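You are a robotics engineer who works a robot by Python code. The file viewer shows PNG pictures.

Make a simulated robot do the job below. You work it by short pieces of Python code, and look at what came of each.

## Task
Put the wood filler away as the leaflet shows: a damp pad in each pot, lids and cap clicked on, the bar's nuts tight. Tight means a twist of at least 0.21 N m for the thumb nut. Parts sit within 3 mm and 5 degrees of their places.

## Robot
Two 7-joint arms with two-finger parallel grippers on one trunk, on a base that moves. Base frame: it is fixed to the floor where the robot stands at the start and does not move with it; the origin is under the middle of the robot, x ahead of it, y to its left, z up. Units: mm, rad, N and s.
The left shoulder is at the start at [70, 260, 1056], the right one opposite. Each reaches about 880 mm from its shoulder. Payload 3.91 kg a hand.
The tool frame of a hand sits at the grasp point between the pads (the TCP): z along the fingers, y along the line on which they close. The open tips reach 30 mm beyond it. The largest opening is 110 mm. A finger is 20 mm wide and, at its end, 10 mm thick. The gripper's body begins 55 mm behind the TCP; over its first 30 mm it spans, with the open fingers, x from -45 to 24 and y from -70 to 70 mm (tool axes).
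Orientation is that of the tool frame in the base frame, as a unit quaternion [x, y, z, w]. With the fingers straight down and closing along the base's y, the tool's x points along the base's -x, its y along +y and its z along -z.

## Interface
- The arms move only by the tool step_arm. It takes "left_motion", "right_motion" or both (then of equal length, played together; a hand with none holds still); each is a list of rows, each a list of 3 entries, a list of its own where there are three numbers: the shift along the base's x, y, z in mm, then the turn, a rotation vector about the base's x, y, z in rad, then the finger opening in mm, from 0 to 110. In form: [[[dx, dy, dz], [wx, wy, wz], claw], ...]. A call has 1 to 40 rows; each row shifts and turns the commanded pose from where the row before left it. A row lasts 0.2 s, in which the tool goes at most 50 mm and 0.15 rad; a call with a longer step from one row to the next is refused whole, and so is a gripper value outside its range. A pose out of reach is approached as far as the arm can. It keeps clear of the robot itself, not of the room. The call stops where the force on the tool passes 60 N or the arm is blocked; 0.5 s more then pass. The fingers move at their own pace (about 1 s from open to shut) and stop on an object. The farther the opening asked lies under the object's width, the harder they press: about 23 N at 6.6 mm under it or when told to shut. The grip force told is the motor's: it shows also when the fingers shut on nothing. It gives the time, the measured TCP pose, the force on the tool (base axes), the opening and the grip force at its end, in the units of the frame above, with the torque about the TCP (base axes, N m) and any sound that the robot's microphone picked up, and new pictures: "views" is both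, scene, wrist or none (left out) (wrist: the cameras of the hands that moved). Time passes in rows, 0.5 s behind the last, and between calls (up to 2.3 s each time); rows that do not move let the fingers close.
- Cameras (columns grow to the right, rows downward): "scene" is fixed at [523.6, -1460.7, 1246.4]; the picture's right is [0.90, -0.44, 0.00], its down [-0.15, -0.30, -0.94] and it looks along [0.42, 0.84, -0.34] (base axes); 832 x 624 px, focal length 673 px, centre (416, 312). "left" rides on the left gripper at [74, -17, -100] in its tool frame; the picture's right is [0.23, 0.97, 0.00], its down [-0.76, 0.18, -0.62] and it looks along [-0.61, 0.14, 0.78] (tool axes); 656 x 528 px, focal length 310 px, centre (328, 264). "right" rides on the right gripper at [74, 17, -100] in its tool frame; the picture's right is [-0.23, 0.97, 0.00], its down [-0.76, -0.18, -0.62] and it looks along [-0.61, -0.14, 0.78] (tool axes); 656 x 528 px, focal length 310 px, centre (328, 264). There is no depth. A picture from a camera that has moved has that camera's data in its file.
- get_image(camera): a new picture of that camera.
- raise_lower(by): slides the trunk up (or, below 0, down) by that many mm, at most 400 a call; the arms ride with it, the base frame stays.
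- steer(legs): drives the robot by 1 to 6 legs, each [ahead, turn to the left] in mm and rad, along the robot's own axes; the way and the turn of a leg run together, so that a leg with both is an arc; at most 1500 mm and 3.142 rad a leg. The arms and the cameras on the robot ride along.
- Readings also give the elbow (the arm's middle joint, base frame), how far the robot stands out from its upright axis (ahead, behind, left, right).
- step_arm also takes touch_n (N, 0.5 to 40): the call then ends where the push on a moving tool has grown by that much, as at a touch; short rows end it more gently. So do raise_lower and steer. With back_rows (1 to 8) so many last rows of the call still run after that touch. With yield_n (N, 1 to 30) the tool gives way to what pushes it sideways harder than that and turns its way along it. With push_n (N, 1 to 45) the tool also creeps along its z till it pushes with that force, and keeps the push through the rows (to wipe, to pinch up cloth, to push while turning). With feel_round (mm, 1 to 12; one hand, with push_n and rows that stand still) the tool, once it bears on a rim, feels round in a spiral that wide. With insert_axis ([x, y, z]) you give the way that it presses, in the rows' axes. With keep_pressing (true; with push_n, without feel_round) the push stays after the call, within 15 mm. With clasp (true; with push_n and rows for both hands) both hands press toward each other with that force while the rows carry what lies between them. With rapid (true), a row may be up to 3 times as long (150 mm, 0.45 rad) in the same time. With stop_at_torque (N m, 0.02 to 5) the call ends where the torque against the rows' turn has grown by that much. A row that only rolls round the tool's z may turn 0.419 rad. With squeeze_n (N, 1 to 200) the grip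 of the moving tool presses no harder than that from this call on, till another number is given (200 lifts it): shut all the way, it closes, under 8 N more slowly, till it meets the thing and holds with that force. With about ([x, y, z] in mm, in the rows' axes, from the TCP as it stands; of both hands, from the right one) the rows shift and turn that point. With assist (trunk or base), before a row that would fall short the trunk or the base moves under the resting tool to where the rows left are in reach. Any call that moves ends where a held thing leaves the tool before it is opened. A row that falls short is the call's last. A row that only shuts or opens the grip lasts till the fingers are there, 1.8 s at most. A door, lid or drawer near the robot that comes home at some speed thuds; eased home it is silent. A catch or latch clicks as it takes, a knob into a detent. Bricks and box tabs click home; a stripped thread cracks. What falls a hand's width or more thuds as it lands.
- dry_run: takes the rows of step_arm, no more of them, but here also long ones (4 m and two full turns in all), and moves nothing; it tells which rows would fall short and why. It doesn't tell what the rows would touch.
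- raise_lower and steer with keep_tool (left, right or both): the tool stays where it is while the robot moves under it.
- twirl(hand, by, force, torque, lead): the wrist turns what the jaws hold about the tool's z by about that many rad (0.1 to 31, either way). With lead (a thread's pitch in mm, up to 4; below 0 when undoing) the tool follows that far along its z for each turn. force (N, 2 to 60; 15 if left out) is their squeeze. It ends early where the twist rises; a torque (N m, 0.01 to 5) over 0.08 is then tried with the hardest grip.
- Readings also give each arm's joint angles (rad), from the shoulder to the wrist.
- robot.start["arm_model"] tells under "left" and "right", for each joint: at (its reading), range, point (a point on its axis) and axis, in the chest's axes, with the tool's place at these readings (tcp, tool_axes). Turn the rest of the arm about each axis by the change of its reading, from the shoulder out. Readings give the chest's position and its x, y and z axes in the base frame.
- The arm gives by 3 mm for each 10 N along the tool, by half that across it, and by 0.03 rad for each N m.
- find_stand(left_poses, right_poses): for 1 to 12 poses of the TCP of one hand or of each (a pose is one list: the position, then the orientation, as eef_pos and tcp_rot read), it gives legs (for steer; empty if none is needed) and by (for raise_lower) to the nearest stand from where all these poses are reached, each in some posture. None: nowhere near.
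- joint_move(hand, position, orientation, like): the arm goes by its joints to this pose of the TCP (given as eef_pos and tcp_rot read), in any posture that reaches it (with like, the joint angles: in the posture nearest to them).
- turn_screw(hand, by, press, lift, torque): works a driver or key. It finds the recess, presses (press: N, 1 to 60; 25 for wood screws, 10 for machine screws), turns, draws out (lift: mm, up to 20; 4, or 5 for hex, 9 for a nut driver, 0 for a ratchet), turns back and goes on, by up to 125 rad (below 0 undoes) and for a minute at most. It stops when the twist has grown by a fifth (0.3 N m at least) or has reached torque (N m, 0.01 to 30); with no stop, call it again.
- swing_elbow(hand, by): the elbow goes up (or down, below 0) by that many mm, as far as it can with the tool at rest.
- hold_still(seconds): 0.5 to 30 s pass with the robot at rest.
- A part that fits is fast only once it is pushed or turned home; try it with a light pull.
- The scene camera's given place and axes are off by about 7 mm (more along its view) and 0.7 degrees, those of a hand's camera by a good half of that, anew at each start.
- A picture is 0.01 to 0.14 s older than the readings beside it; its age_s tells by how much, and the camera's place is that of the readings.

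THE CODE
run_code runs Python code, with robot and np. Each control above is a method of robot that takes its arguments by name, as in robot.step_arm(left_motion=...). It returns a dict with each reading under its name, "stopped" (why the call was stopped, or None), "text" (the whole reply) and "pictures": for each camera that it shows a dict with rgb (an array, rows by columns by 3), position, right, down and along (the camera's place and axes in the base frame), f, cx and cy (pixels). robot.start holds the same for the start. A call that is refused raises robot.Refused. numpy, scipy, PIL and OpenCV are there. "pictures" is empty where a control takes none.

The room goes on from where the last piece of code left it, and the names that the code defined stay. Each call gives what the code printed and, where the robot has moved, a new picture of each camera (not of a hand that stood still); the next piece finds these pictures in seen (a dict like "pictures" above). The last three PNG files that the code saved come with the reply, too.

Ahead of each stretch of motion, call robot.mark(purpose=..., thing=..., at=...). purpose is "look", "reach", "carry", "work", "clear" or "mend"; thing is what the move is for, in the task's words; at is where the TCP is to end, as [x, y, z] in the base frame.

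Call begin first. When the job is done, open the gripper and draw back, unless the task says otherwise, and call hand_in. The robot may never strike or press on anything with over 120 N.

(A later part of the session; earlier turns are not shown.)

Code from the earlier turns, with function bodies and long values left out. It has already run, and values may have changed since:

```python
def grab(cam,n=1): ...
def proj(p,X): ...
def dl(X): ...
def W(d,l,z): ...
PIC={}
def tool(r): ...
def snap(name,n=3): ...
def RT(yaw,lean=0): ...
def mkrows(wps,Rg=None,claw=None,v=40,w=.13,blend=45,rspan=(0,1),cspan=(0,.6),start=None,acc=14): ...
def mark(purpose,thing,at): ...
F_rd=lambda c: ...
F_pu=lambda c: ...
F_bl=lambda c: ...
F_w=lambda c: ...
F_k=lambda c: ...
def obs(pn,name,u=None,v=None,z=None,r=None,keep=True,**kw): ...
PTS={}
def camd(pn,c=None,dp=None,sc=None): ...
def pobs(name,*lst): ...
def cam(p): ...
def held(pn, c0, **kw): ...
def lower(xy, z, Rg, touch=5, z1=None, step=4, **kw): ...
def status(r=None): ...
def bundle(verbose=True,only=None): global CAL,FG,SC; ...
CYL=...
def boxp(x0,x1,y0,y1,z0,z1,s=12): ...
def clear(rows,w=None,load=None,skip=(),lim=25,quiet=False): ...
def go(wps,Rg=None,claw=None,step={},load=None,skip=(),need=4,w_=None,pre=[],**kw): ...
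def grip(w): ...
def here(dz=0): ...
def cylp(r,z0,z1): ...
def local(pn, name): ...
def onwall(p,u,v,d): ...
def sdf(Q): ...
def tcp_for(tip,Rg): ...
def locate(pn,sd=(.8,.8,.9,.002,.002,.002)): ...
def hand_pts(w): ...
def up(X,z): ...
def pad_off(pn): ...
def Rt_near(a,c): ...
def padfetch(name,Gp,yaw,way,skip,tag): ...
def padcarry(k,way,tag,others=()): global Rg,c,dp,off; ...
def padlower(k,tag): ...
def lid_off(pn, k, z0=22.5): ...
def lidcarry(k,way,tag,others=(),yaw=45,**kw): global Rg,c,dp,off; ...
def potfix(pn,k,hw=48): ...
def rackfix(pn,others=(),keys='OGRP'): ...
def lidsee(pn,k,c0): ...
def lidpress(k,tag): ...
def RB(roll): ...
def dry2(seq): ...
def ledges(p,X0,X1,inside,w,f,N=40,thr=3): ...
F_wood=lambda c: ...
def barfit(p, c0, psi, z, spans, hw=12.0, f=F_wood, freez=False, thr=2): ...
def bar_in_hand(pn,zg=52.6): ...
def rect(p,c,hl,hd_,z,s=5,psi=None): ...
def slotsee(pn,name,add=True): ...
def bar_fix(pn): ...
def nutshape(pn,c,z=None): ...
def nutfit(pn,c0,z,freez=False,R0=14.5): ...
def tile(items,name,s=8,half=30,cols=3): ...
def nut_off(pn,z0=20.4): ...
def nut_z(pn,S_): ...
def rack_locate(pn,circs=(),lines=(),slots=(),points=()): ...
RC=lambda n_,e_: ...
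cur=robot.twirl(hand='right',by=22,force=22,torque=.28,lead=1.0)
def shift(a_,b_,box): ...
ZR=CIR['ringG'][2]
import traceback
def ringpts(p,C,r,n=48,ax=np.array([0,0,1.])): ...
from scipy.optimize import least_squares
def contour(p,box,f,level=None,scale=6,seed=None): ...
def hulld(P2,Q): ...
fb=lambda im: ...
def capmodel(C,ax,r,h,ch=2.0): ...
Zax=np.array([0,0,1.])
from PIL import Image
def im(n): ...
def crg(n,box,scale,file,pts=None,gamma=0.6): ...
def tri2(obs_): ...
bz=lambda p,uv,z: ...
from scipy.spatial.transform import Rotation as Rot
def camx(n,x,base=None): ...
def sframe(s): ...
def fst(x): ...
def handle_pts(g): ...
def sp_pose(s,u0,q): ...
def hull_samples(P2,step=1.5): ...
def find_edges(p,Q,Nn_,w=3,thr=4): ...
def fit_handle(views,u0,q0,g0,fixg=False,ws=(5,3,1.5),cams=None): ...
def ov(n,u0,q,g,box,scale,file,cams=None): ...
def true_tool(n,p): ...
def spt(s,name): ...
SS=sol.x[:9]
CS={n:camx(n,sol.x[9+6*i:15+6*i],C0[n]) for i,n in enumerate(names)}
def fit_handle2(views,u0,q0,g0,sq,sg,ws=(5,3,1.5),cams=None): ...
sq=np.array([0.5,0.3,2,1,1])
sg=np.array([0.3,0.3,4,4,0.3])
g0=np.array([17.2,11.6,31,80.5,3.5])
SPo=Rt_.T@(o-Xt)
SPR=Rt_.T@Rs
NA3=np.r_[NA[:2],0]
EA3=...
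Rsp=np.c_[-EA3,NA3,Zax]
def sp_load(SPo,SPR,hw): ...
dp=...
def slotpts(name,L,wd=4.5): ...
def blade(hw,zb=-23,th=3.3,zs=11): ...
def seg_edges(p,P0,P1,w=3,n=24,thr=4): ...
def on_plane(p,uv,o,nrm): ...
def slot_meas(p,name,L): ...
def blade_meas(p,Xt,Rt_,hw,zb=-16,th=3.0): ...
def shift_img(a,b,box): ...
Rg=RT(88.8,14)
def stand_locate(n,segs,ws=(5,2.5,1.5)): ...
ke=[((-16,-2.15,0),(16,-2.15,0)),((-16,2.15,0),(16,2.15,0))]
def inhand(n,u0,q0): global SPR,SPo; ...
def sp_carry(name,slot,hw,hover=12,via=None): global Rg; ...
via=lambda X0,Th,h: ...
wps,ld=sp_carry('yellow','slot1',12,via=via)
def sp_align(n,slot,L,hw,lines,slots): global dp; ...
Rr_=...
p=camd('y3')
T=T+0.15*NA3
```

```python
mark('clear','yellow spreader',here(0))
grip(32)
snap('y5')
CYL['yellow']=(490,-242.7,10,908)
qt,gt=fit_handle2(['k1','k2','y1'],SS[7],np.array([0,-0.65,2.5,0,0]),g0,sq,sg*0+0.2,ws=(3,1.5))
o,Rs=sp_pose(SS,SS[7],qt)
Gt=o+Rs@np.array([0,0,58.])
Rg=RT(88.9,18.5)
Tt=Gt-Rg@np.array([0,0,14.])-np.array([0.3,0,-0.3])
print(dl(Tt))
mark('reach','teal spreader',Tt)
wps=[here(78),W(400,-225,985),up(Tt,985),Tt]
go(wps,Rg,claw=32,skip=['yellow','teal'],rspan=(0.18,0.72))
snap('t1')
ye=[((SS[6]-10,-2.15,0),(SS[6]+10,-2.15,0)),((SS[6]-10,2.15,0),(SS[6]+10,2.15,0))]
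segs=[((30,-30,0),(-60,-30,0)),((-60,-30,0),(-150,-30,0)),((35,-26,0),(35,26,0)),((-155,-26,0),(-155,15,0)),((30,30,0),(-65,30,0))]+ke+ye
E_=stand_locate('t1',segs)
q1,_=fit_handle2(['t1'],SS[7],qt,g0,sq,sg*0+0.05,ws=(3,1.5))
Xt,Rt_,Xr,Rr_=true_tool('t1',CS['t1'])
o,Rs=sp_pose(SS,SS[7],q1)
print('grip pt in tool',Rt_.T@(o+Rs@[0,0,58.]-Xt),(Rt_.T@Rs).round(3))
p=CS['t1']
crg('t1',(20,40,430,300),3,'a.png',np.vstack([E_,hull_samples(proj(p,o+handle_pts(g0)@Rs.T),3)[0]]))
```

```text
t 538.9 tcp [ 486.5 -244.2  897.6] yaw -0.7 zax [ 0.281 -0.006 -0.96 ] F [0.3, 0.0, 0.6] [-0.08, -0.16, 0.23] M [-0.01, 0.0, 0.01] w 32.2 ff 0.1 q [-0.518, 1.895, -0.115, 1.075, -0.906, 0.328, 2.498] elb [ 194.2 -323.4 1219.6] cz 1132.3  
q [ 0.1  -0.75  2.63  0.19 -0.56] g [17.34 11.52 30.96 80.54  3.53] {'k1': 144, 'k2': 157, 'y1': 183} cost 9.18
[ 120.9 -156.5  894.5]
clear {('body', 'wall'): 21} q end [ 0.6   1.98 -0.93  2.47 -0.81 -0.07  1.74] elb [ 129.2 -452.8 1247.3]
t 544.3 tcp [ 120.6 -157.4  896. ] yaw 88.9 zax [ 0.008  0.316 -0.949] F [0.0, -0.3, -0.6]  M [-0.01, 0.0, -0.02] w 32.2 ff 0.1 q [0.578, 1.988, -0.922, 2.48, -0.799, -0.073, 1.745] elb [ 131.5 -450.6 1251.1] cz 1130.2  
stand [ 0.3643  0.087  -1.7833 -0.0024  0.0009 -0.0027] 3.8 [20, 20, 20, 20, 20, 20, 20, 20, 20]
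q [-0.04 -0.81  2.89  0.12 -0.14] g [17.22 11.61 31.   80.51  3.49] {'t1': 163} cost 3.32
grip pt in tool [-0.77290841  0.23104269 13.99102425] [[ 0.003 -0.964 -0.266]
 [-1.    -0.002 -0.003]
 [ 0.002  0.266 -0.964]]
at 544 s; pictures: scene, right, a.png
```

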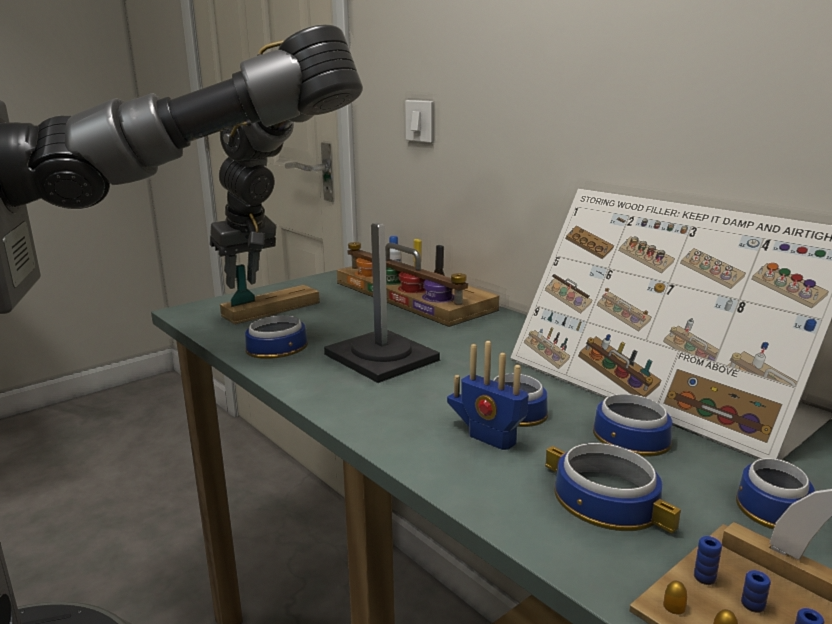

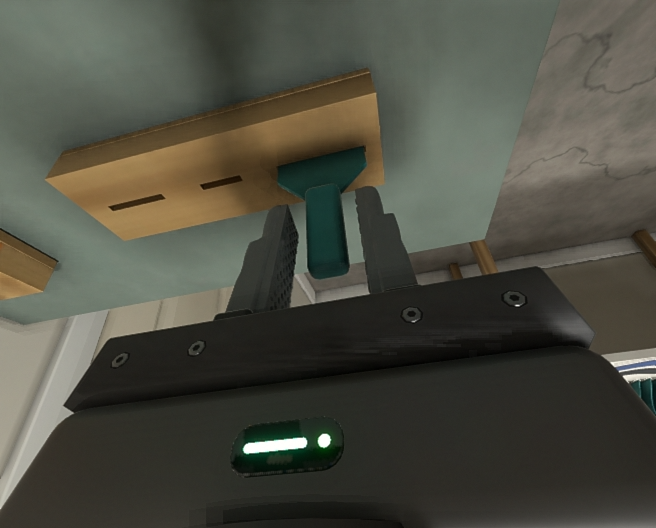

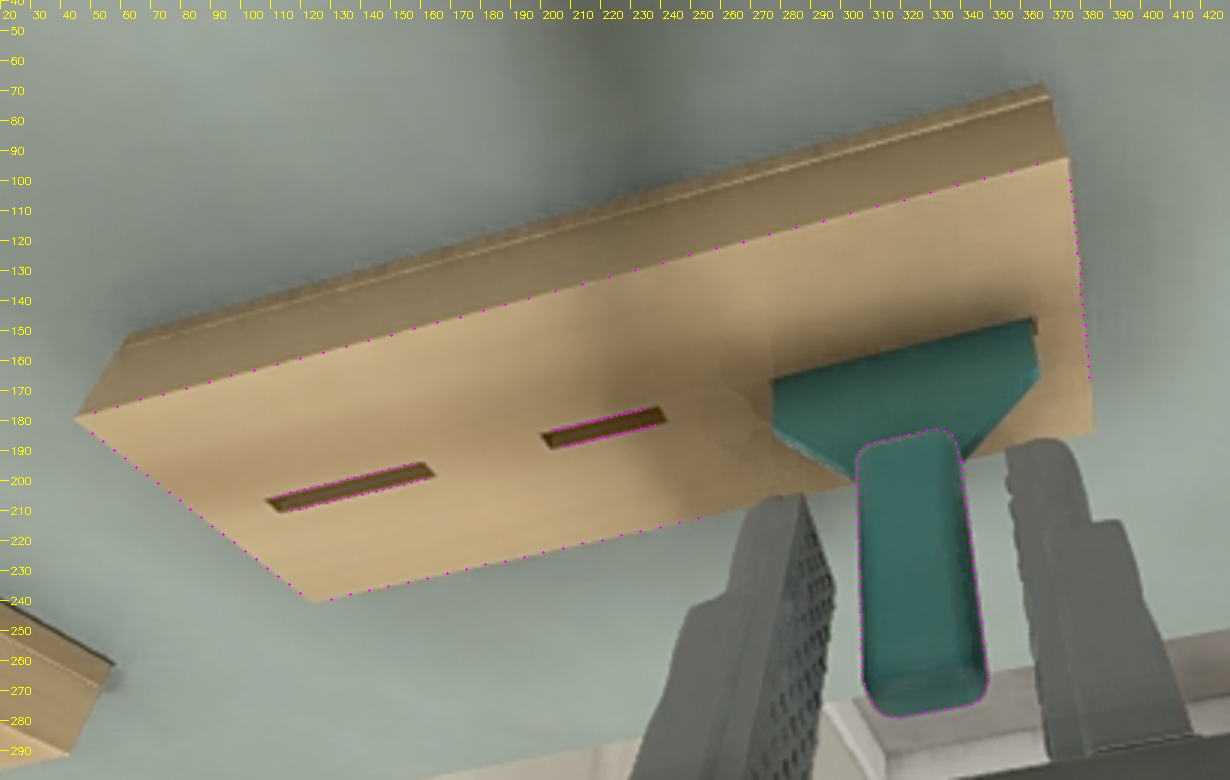

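```python
mark('reach','teal spreader',here(0))
grip(0)
snap('t2')
E_=stand_locate('t2',segs)
Q=inhand('t2',SS[7],np.array([0,-0.7,2.7,0,0]))
crg('t2',(265,135,385,290),6,'a.png',Q)
via=lambda X0,Th,h:[W(175,-185,900+h),W(370,-340,930+h),W(462,-388,928+h)]
wps,ld=sp_carry('teal','slot3',25,via=via)
rows=mkrows(wps,Rg,0,rspan=(0.18,0.7))
print(len(rows)); clear(rows,load=ld,skip=['stand'])
```

```text
t 545.1 tcp [ 122.  -157.3  895. ] yaw 88.9 zax [ 0.008  0.316 -0.949] F [1.0, -0.1, 1.0] [-0.02, 0.17, 0.42] M [0.0, 0.01, 0.0] w 17.2 ff 22.7 q [0.579, 1.99, -0.918, 2.48, -0.801, -0.07, 1.747] elb [ 129.6 -451.4 1252.9] cz 1130.2  
stand [-0.9132 -0.1995  0.0664 -0.0023  0.0007 -0.0025] 3.2 [20, 20, 20, 20, 20, 20, 20, 20, 20]
q [ 0.38 -0.76  2.72 -0.13 -0.04] g [17.2 11.6 31.  80.5  3.5] {'t2': 109} cost 3.24
[14.98  0.04 70.7 ] [[-0.    -0.963 -0.269]
 [-1.    -0.     0.001]
 [-0.001  0.269 -0.963]] lean 15.59
hover [ 483.8 -394.3  931.9] h 89.52628846080013
26
clear {('body', 'wall'): 23, ('load', 'rack'): 14, ('load', 'handle'): 16} q end [ 0.11  1.88 -0.8   0.95 -0.9   0.49  2.22] elb [ 167.6 -395.6 1227.8]
at 545 s; pictures: scene, right, a.png
```

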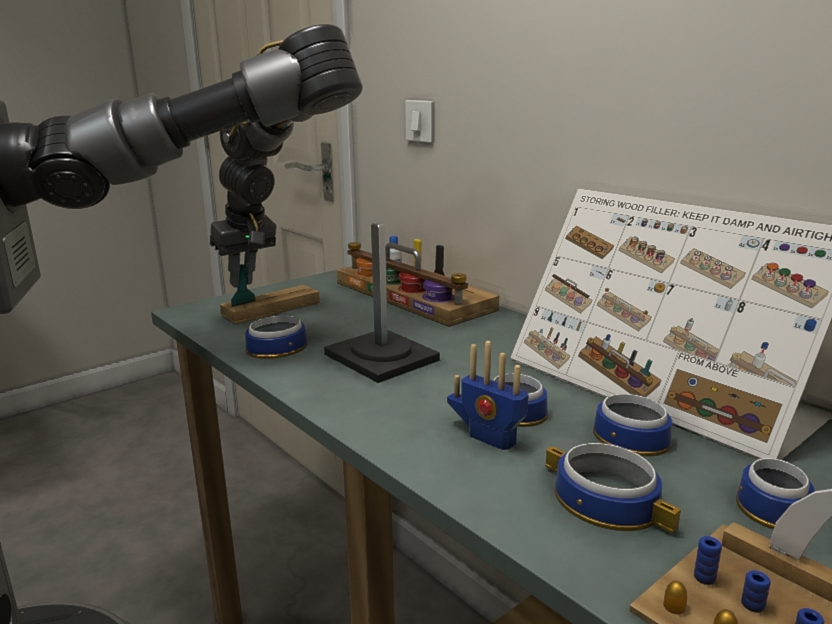

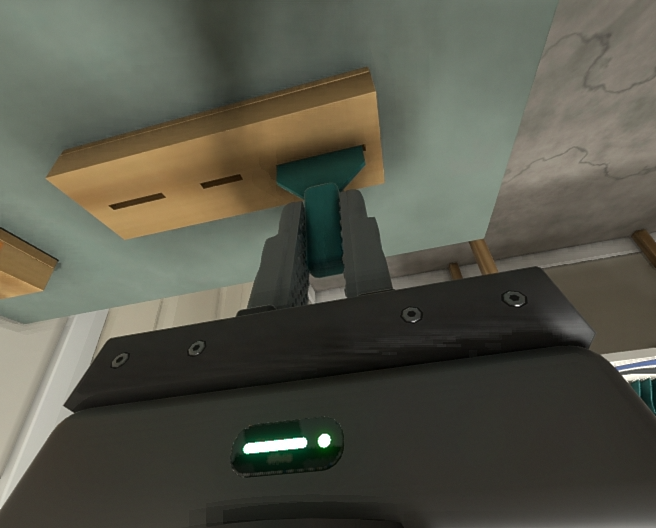

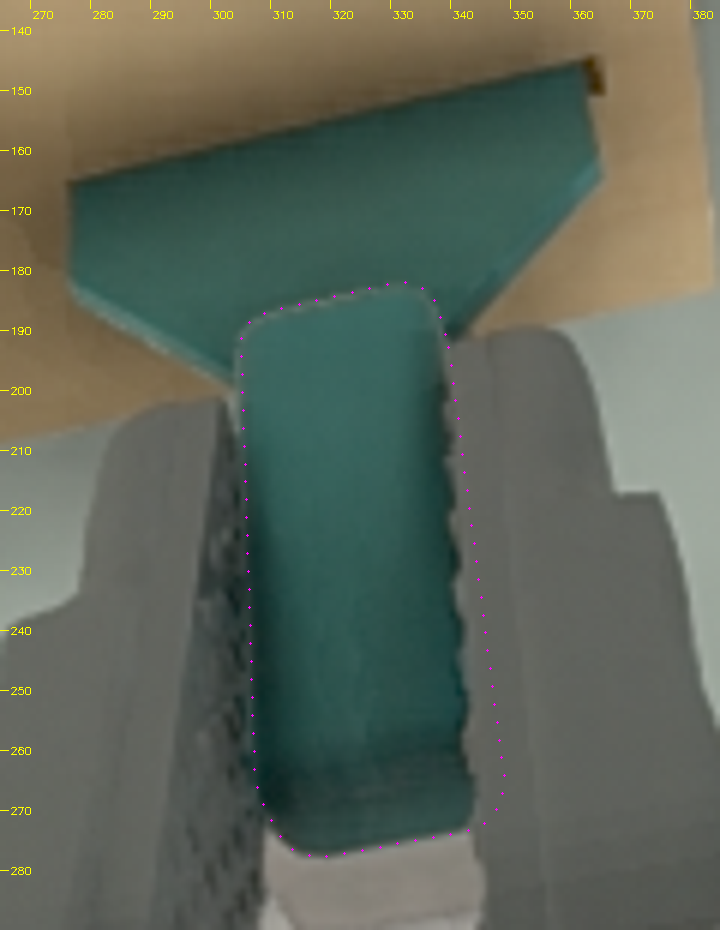

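```python
go(wps,Rg,claw=0,load=ld,skip=['stand'],rspan=(0.18,0.7))
snap('t3')
try:
    T,Rr_=sp_align('t3','slot3',51.5,25,[(95.89,-182,-152,'n'),(95.89,-80,-62,'n'),(95.89,-5,12,'n'),(-184.95,35,92,'e')],['slot3'])
    print(dl(T))
except Exception: traceback.print_exc()
```

```text
clear {('body', 'wall'): 23, ('load', 'rack'): 14, ('load', 'handle'): 16} q end [ 0.11  1.88 -0.8   0.95 -0.9   0.49  2.22] elb [ 167.6 -395.6 1227.8]
t 550.7 tcp [ 482.6 -393.6  932.2] yaw -0.9 zax [ 0.266 -0.002 -0.964] F [-0.3, -0.4, 0.0]  M [0.0, 0.01, 0.0] w 17.2 ff 22.3 q [0.133, 1.885, -0.81, 0.962, -0.908, 0.485, 2.224] elb [ 166.2 -396.6 1230.7] cz 1132.0  
dp [0.61 0.96 0.05 0.39 0.08 0.38] cost 2.3 [40, 40, 40, 40] 0
slot [ 488.4 -392.6  830.4] width 4.13 length 51.62 yaw -0.03
blade zb -18.15 slope 0.0023 sides [[-0.004, -24.582], [-0.002, 25.272]]
blade bottom [ 487.4 -392.9  842. ] off (along,across) 0.31 0.95 rot err deg [-0.07 -0.18  0.26]
[ 483.5 -393.3  920.6]
at 551 s; pictures: scene, right, a.png
```

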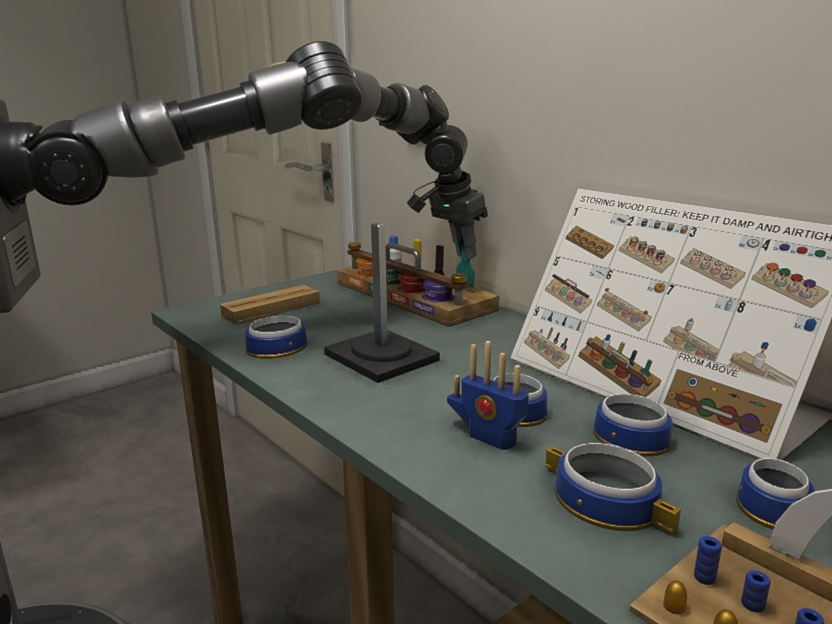

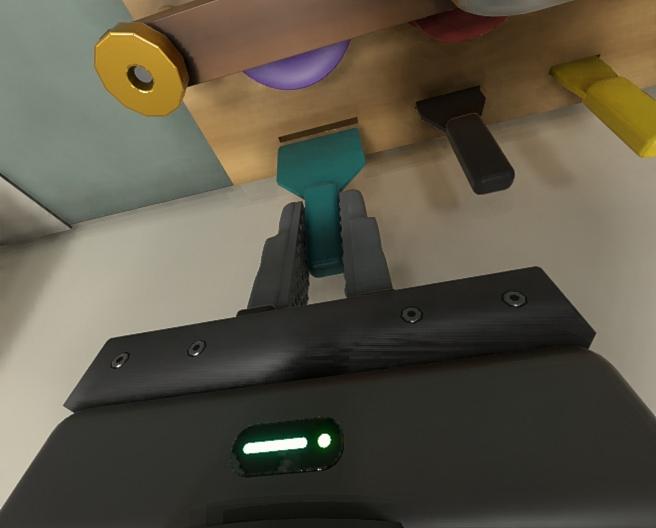

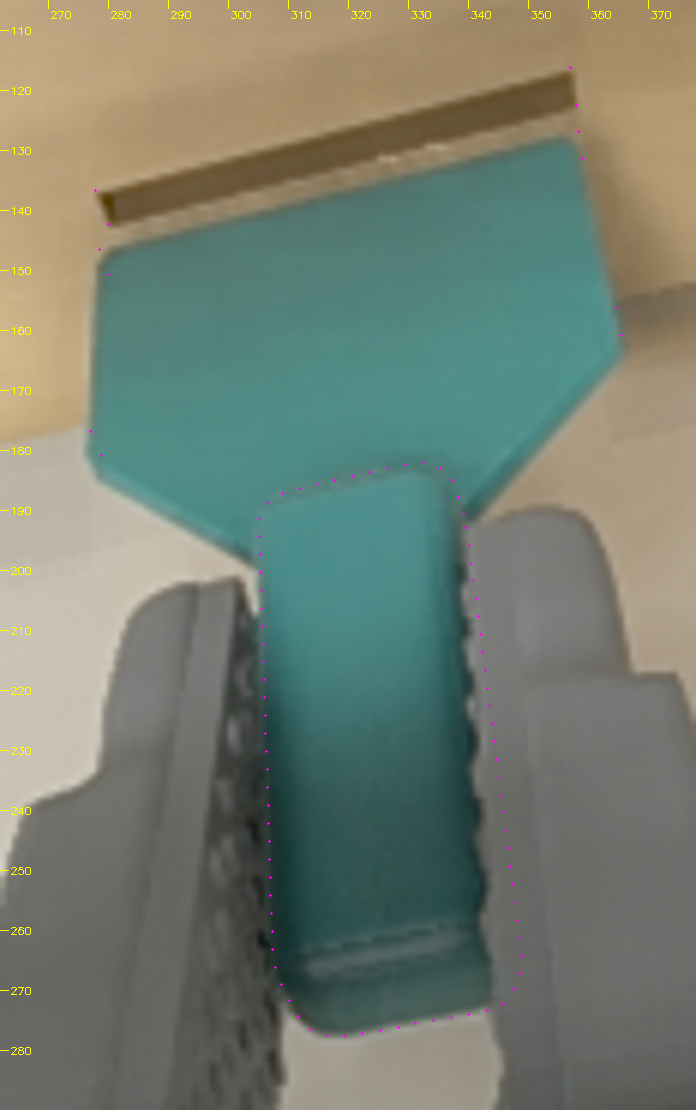

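```python
mark('carry','teal spreader',up(T,T[2]-20.5))
lower(T,T[2]-25,Rr_,touch=3,z1=T[2]+4,step=3)
print('depth',T[2]-tool(cur)[0][2])
snap('t4')
```

```text
t 553.9 tcp [ 484.1 -394.1  899.8] yaw -0.9 zax [ 0.266 -0.002 -0.964] F [-1.0, 0.2, 0.3]  M [-0.01, -0.01, -0.01] w 17.2 ff 22.7 q [0.152, 1.826, -0.831, 0.949, -0.881, 0.44, 2.222] elb [ 171.5 -398.  1208.4] cz 1131.9 STOP stopped in row 13 (right hand): the force on the tool changed by as much as was asked; the commanded pose now lies on the row's line, as far along as the tool g 
depth 20.828419151895332
at 554 s; pictures: scene, right
```

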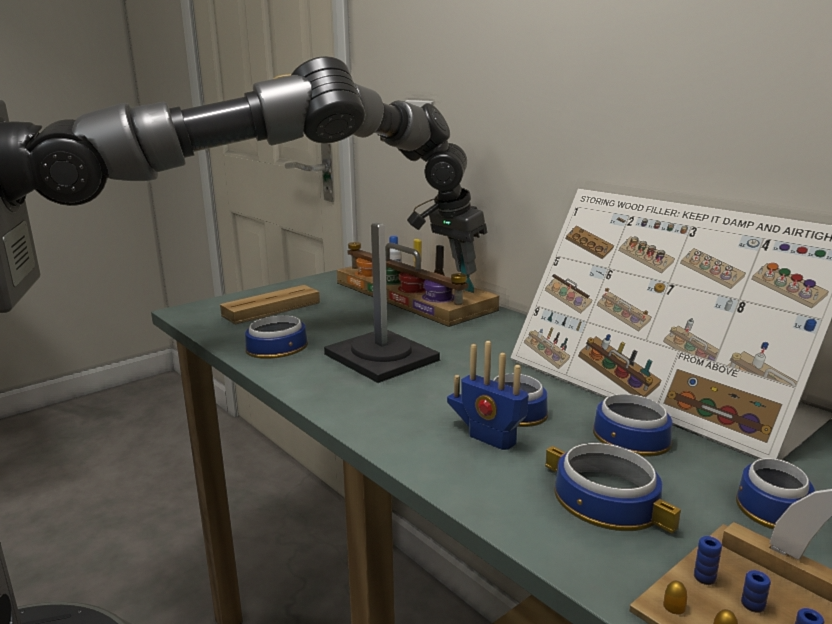

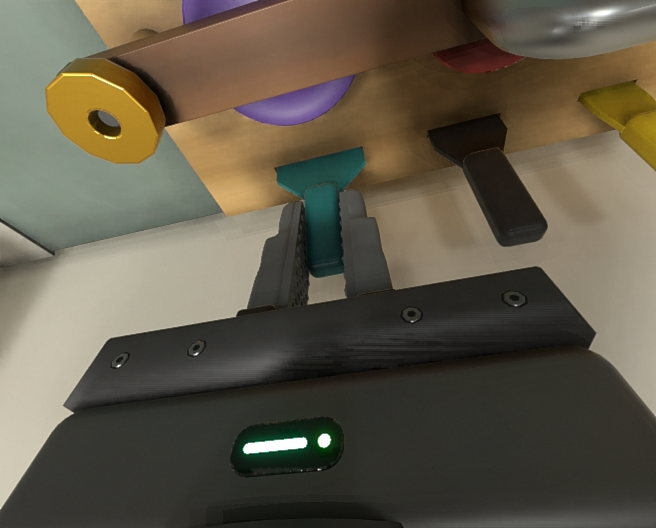

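```python
Xend=W(310,-285,1050)
mark('clear','teal spreader',Xend)
grip(32)
snap('t5')
CYL['teal']=(488.4,-392.6,10,908)
X0,R0=tool(cur)
go([here(80),W(420,-360,1010),Xend],R0,claw=110,skip=['teal'],cspan=(0.35,0.95))
snap('fin')
```

```text
t 554.6 tcp [ 482.8 -392.4  900.2] yaw -0.9 zax [ 0.266 -0.002 -0.964] F [-0.5, 0.2, -0.1] [-0.18, -0.16, 0.16] M [-0.01, -0.02, 0.01] w 32.4 ff 0.1 q [0.164, 1.829, -0.841, 0.956, -0.881, 0.438, 2.224] elb [ 172.1 -399.2 1212.7] cz 1132.0  
clear {('body', 'wall'): 23} q end [ 0.51  2.23 -0.66  1.89 -1.21  0.27  2.77] elb [  76.5 -457.6 1333.4]
t 557.0 tcp [ 310.8 -286.6 1048.7] yaw -1.0 zax [ 0.269 -0.005 -0.963] F [0.3, -0.1, -1.0]  M [-0.01, 0.0, -0.01] w 110.1 ff 0.0 q [0.496, 2.244, -0.677, 1.895, -1.187, 0.274, 2.77] elb [  73.4 -454.8 1337.9] cz 1131.6
at 557 s; pictures: scene, right
```

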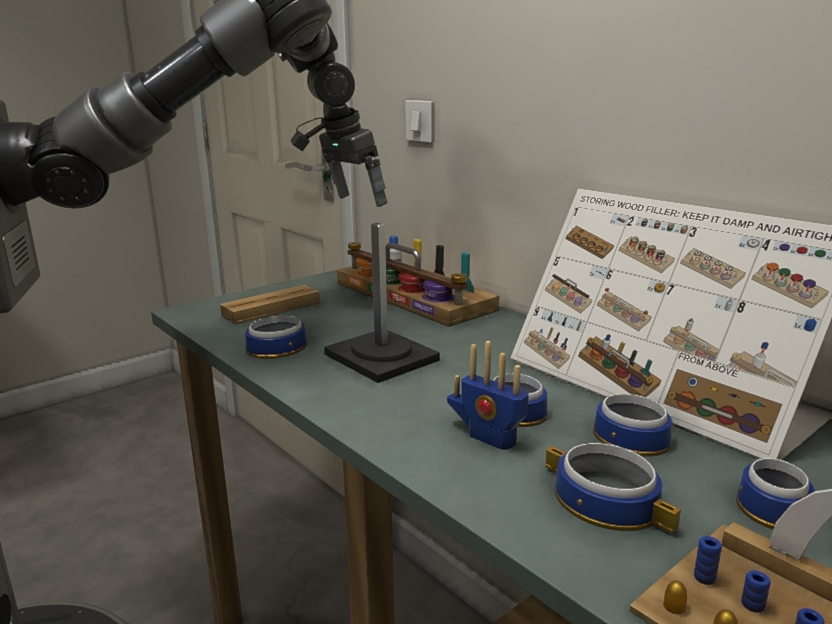

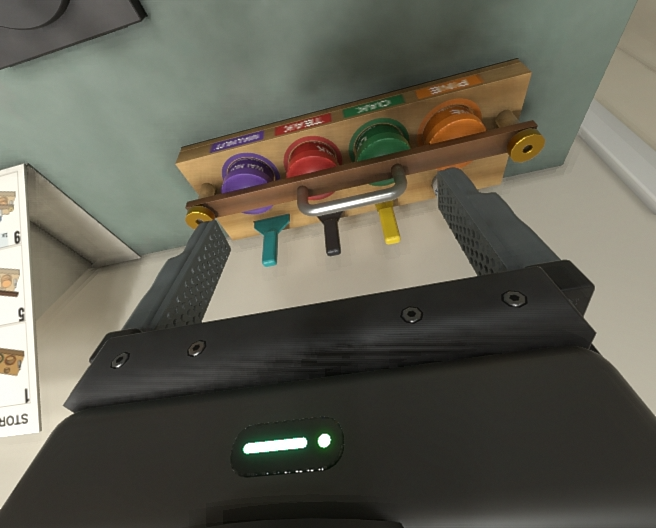

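```python
pf=grab('scene',8)
S0p=PIC['S']; a0=S0p.get('avg',S0p['rgb']).astype(float)
for nm,box in dict(ring=(243,313,310,360),post=(322,330,445,385),toyhand=(443,338,550,452),ring2=(590,392,675,456),ring3=(543,440,685,535),leaflet=(560,190,830,380),switch=(400,95,440,148),stand=(218,298,262,326),beads=(640,525,830,620)).items():
    try: print(nm,shift_img(a0,pf['avg'],box))
    except Exception as e: print(nm,'n/a')
# spreader lean in the rack
def lean_fit(n,p,slot):
    C=up(PTS[slot],ZR); x=np.zeros(4)
    def P3(x):
        Rb=Rsp@Rot.from_rotvec(np.radians([x[2],x[3],0])).as_matrix()
        return C+Rsp@np.array([x[0],x[1],-20.8])+(handle_pts(g0)+[0,0,18.0])@Rb.T
    for w in (6,3,1.5):
        E_=find_edges(p,*hull_samples(proj(p,P3(x))),w=w)
        def f(x):
            r=hulld(proj(p,P3(x)),E_)/0.4; return np.r_[np.sign(r)*np.sqrt(np.log1p(r**2))*0.3,x[:2]/0.4,x[2:]/3]
        x=least_squares(f,x).x
    print(n,slot,'foot offset',x[:2].round(1),'lean deg',x[2:].round(1))
dp,uv=rack_locate('t5',lines=[(95.89,-182,-152,'n'),(-184.95,55,92,'e')],slots=[])
p=camd('t5'); lean_fit('t5',p,'slot3'); lean_fit('t5',p,'slot2')
p=camd('t3'); lean_fit('t3',p,'slot2'); lean_fit('t3',p,'slot1')
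I=Image.fromarray((255*(np.clip(pf['avg'],0,255)/255)**0.7).astype(np.uint8))
I.crop((325,225,510,335)).resize((1480,880),Image.BICUBIC).save('f1.png')
im('fin').crop((165,50,560,280)).rotate(180).resize((1580,920),Image.BICUBIC).save('f2.png')
```

```text
ring (0.94, array([-0.08,  0.01], dtype=float32))
post (0.938, array([-0.08,  0.04], dtype=float32))
toyhand (0.938, array([0.03, 0.03], dtype=float32))
ring2 (1.0, array([-0., -0.], dtype=float32))
ring3 (0.966, array([ 0.  , -0.01], dtype=float32))
leaflet (1.0, array([0.01, 0.  ], dtype=float32))
switch (0.988, array([-0.02, -0.02], dtype=float32))
stand (0.425, array([0.71, 0.65], dtype=float32))
beads (1.0, array([ 0.01, -0.  ], dtype=float32))
dp [ 0.27  0.47 -0.02  0.13  0.1   0.42] cost 1.5 [40, 40] 0
t5 slot3 foot offset [-0.3  0. ] lean deg [-0.2 -0.6]
t5 slot2 foot offset [-0.  0.] lean deg [-2.1 -0.2]
t3 slot2 foot offset [0.  0.1] lean deg [-2.  -0.1]
t3 slot1 foot offset [0.1 0.3] lean deg [-1.1  0. ]
at 557 s; pictures: f1.png, f2.png
```

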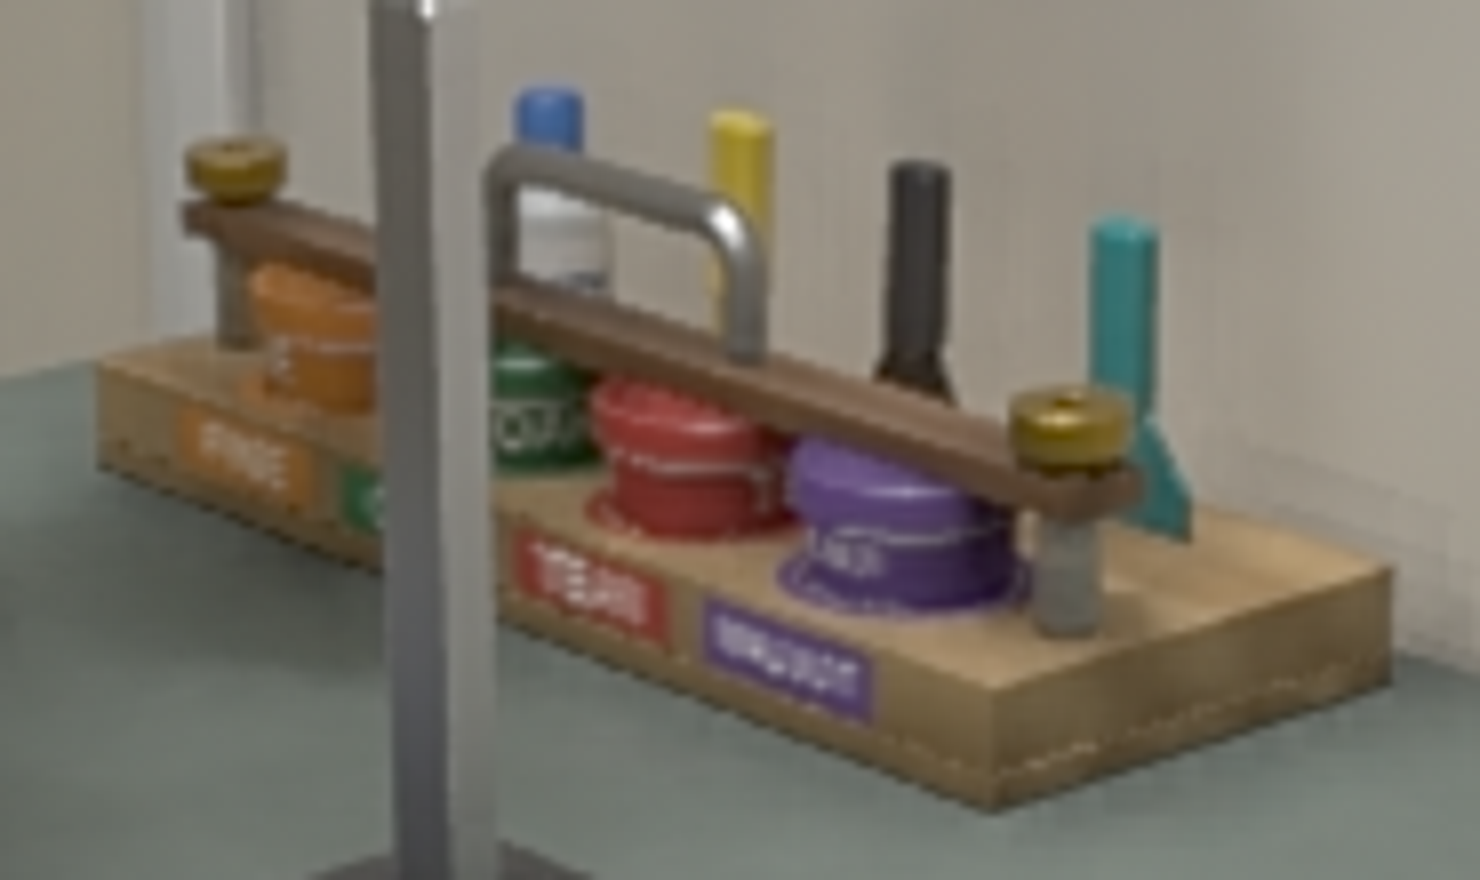

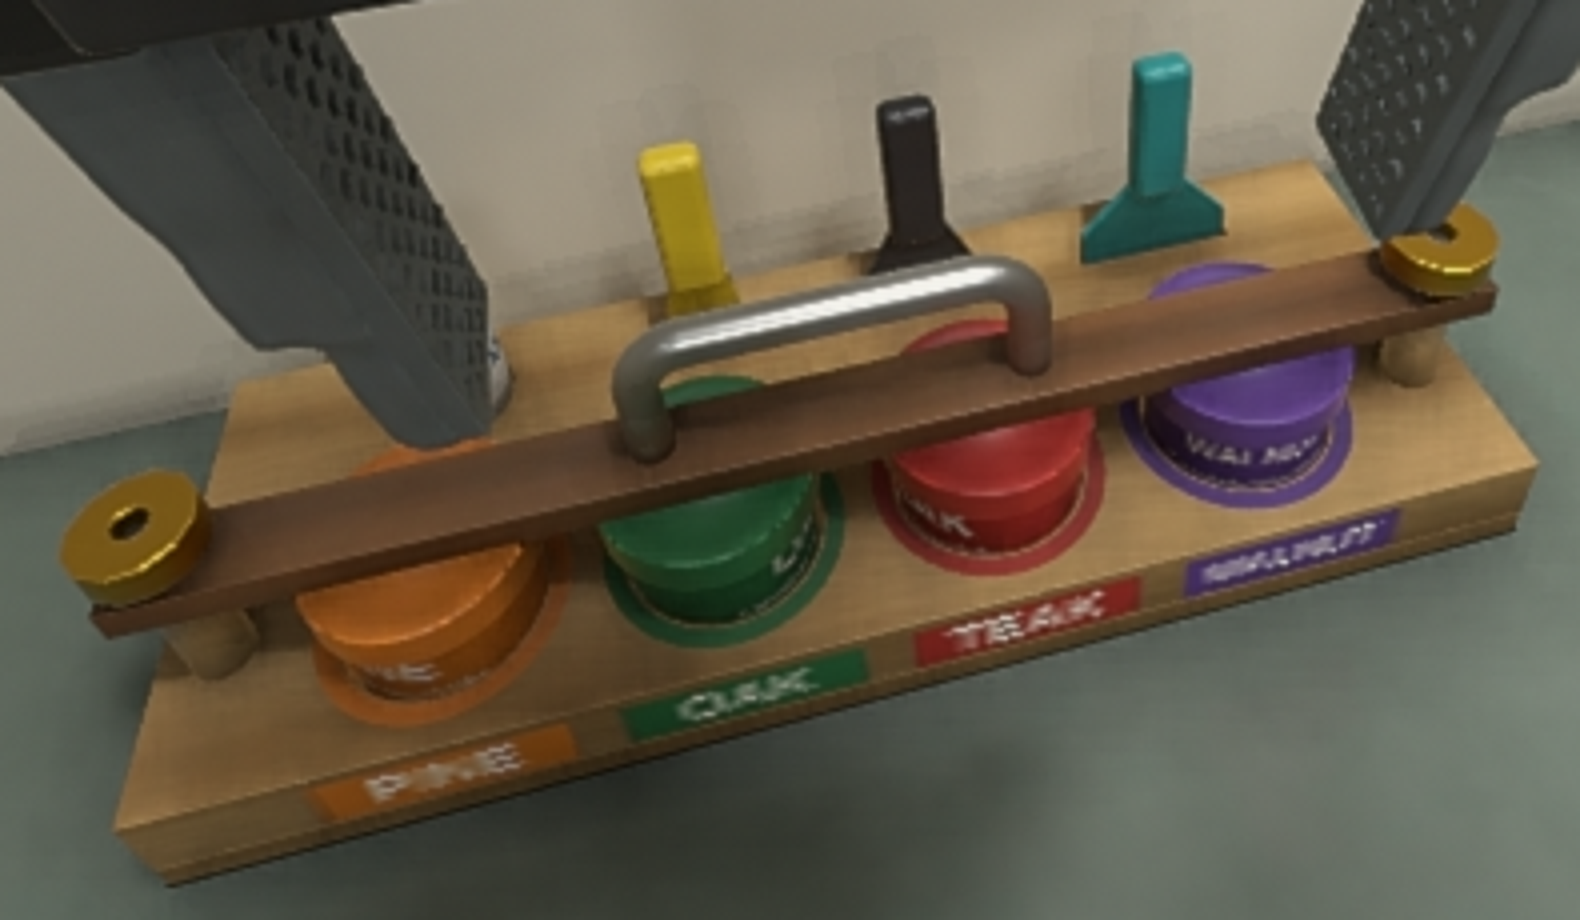

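Request:
hand_in()

```text
Handed in.
```

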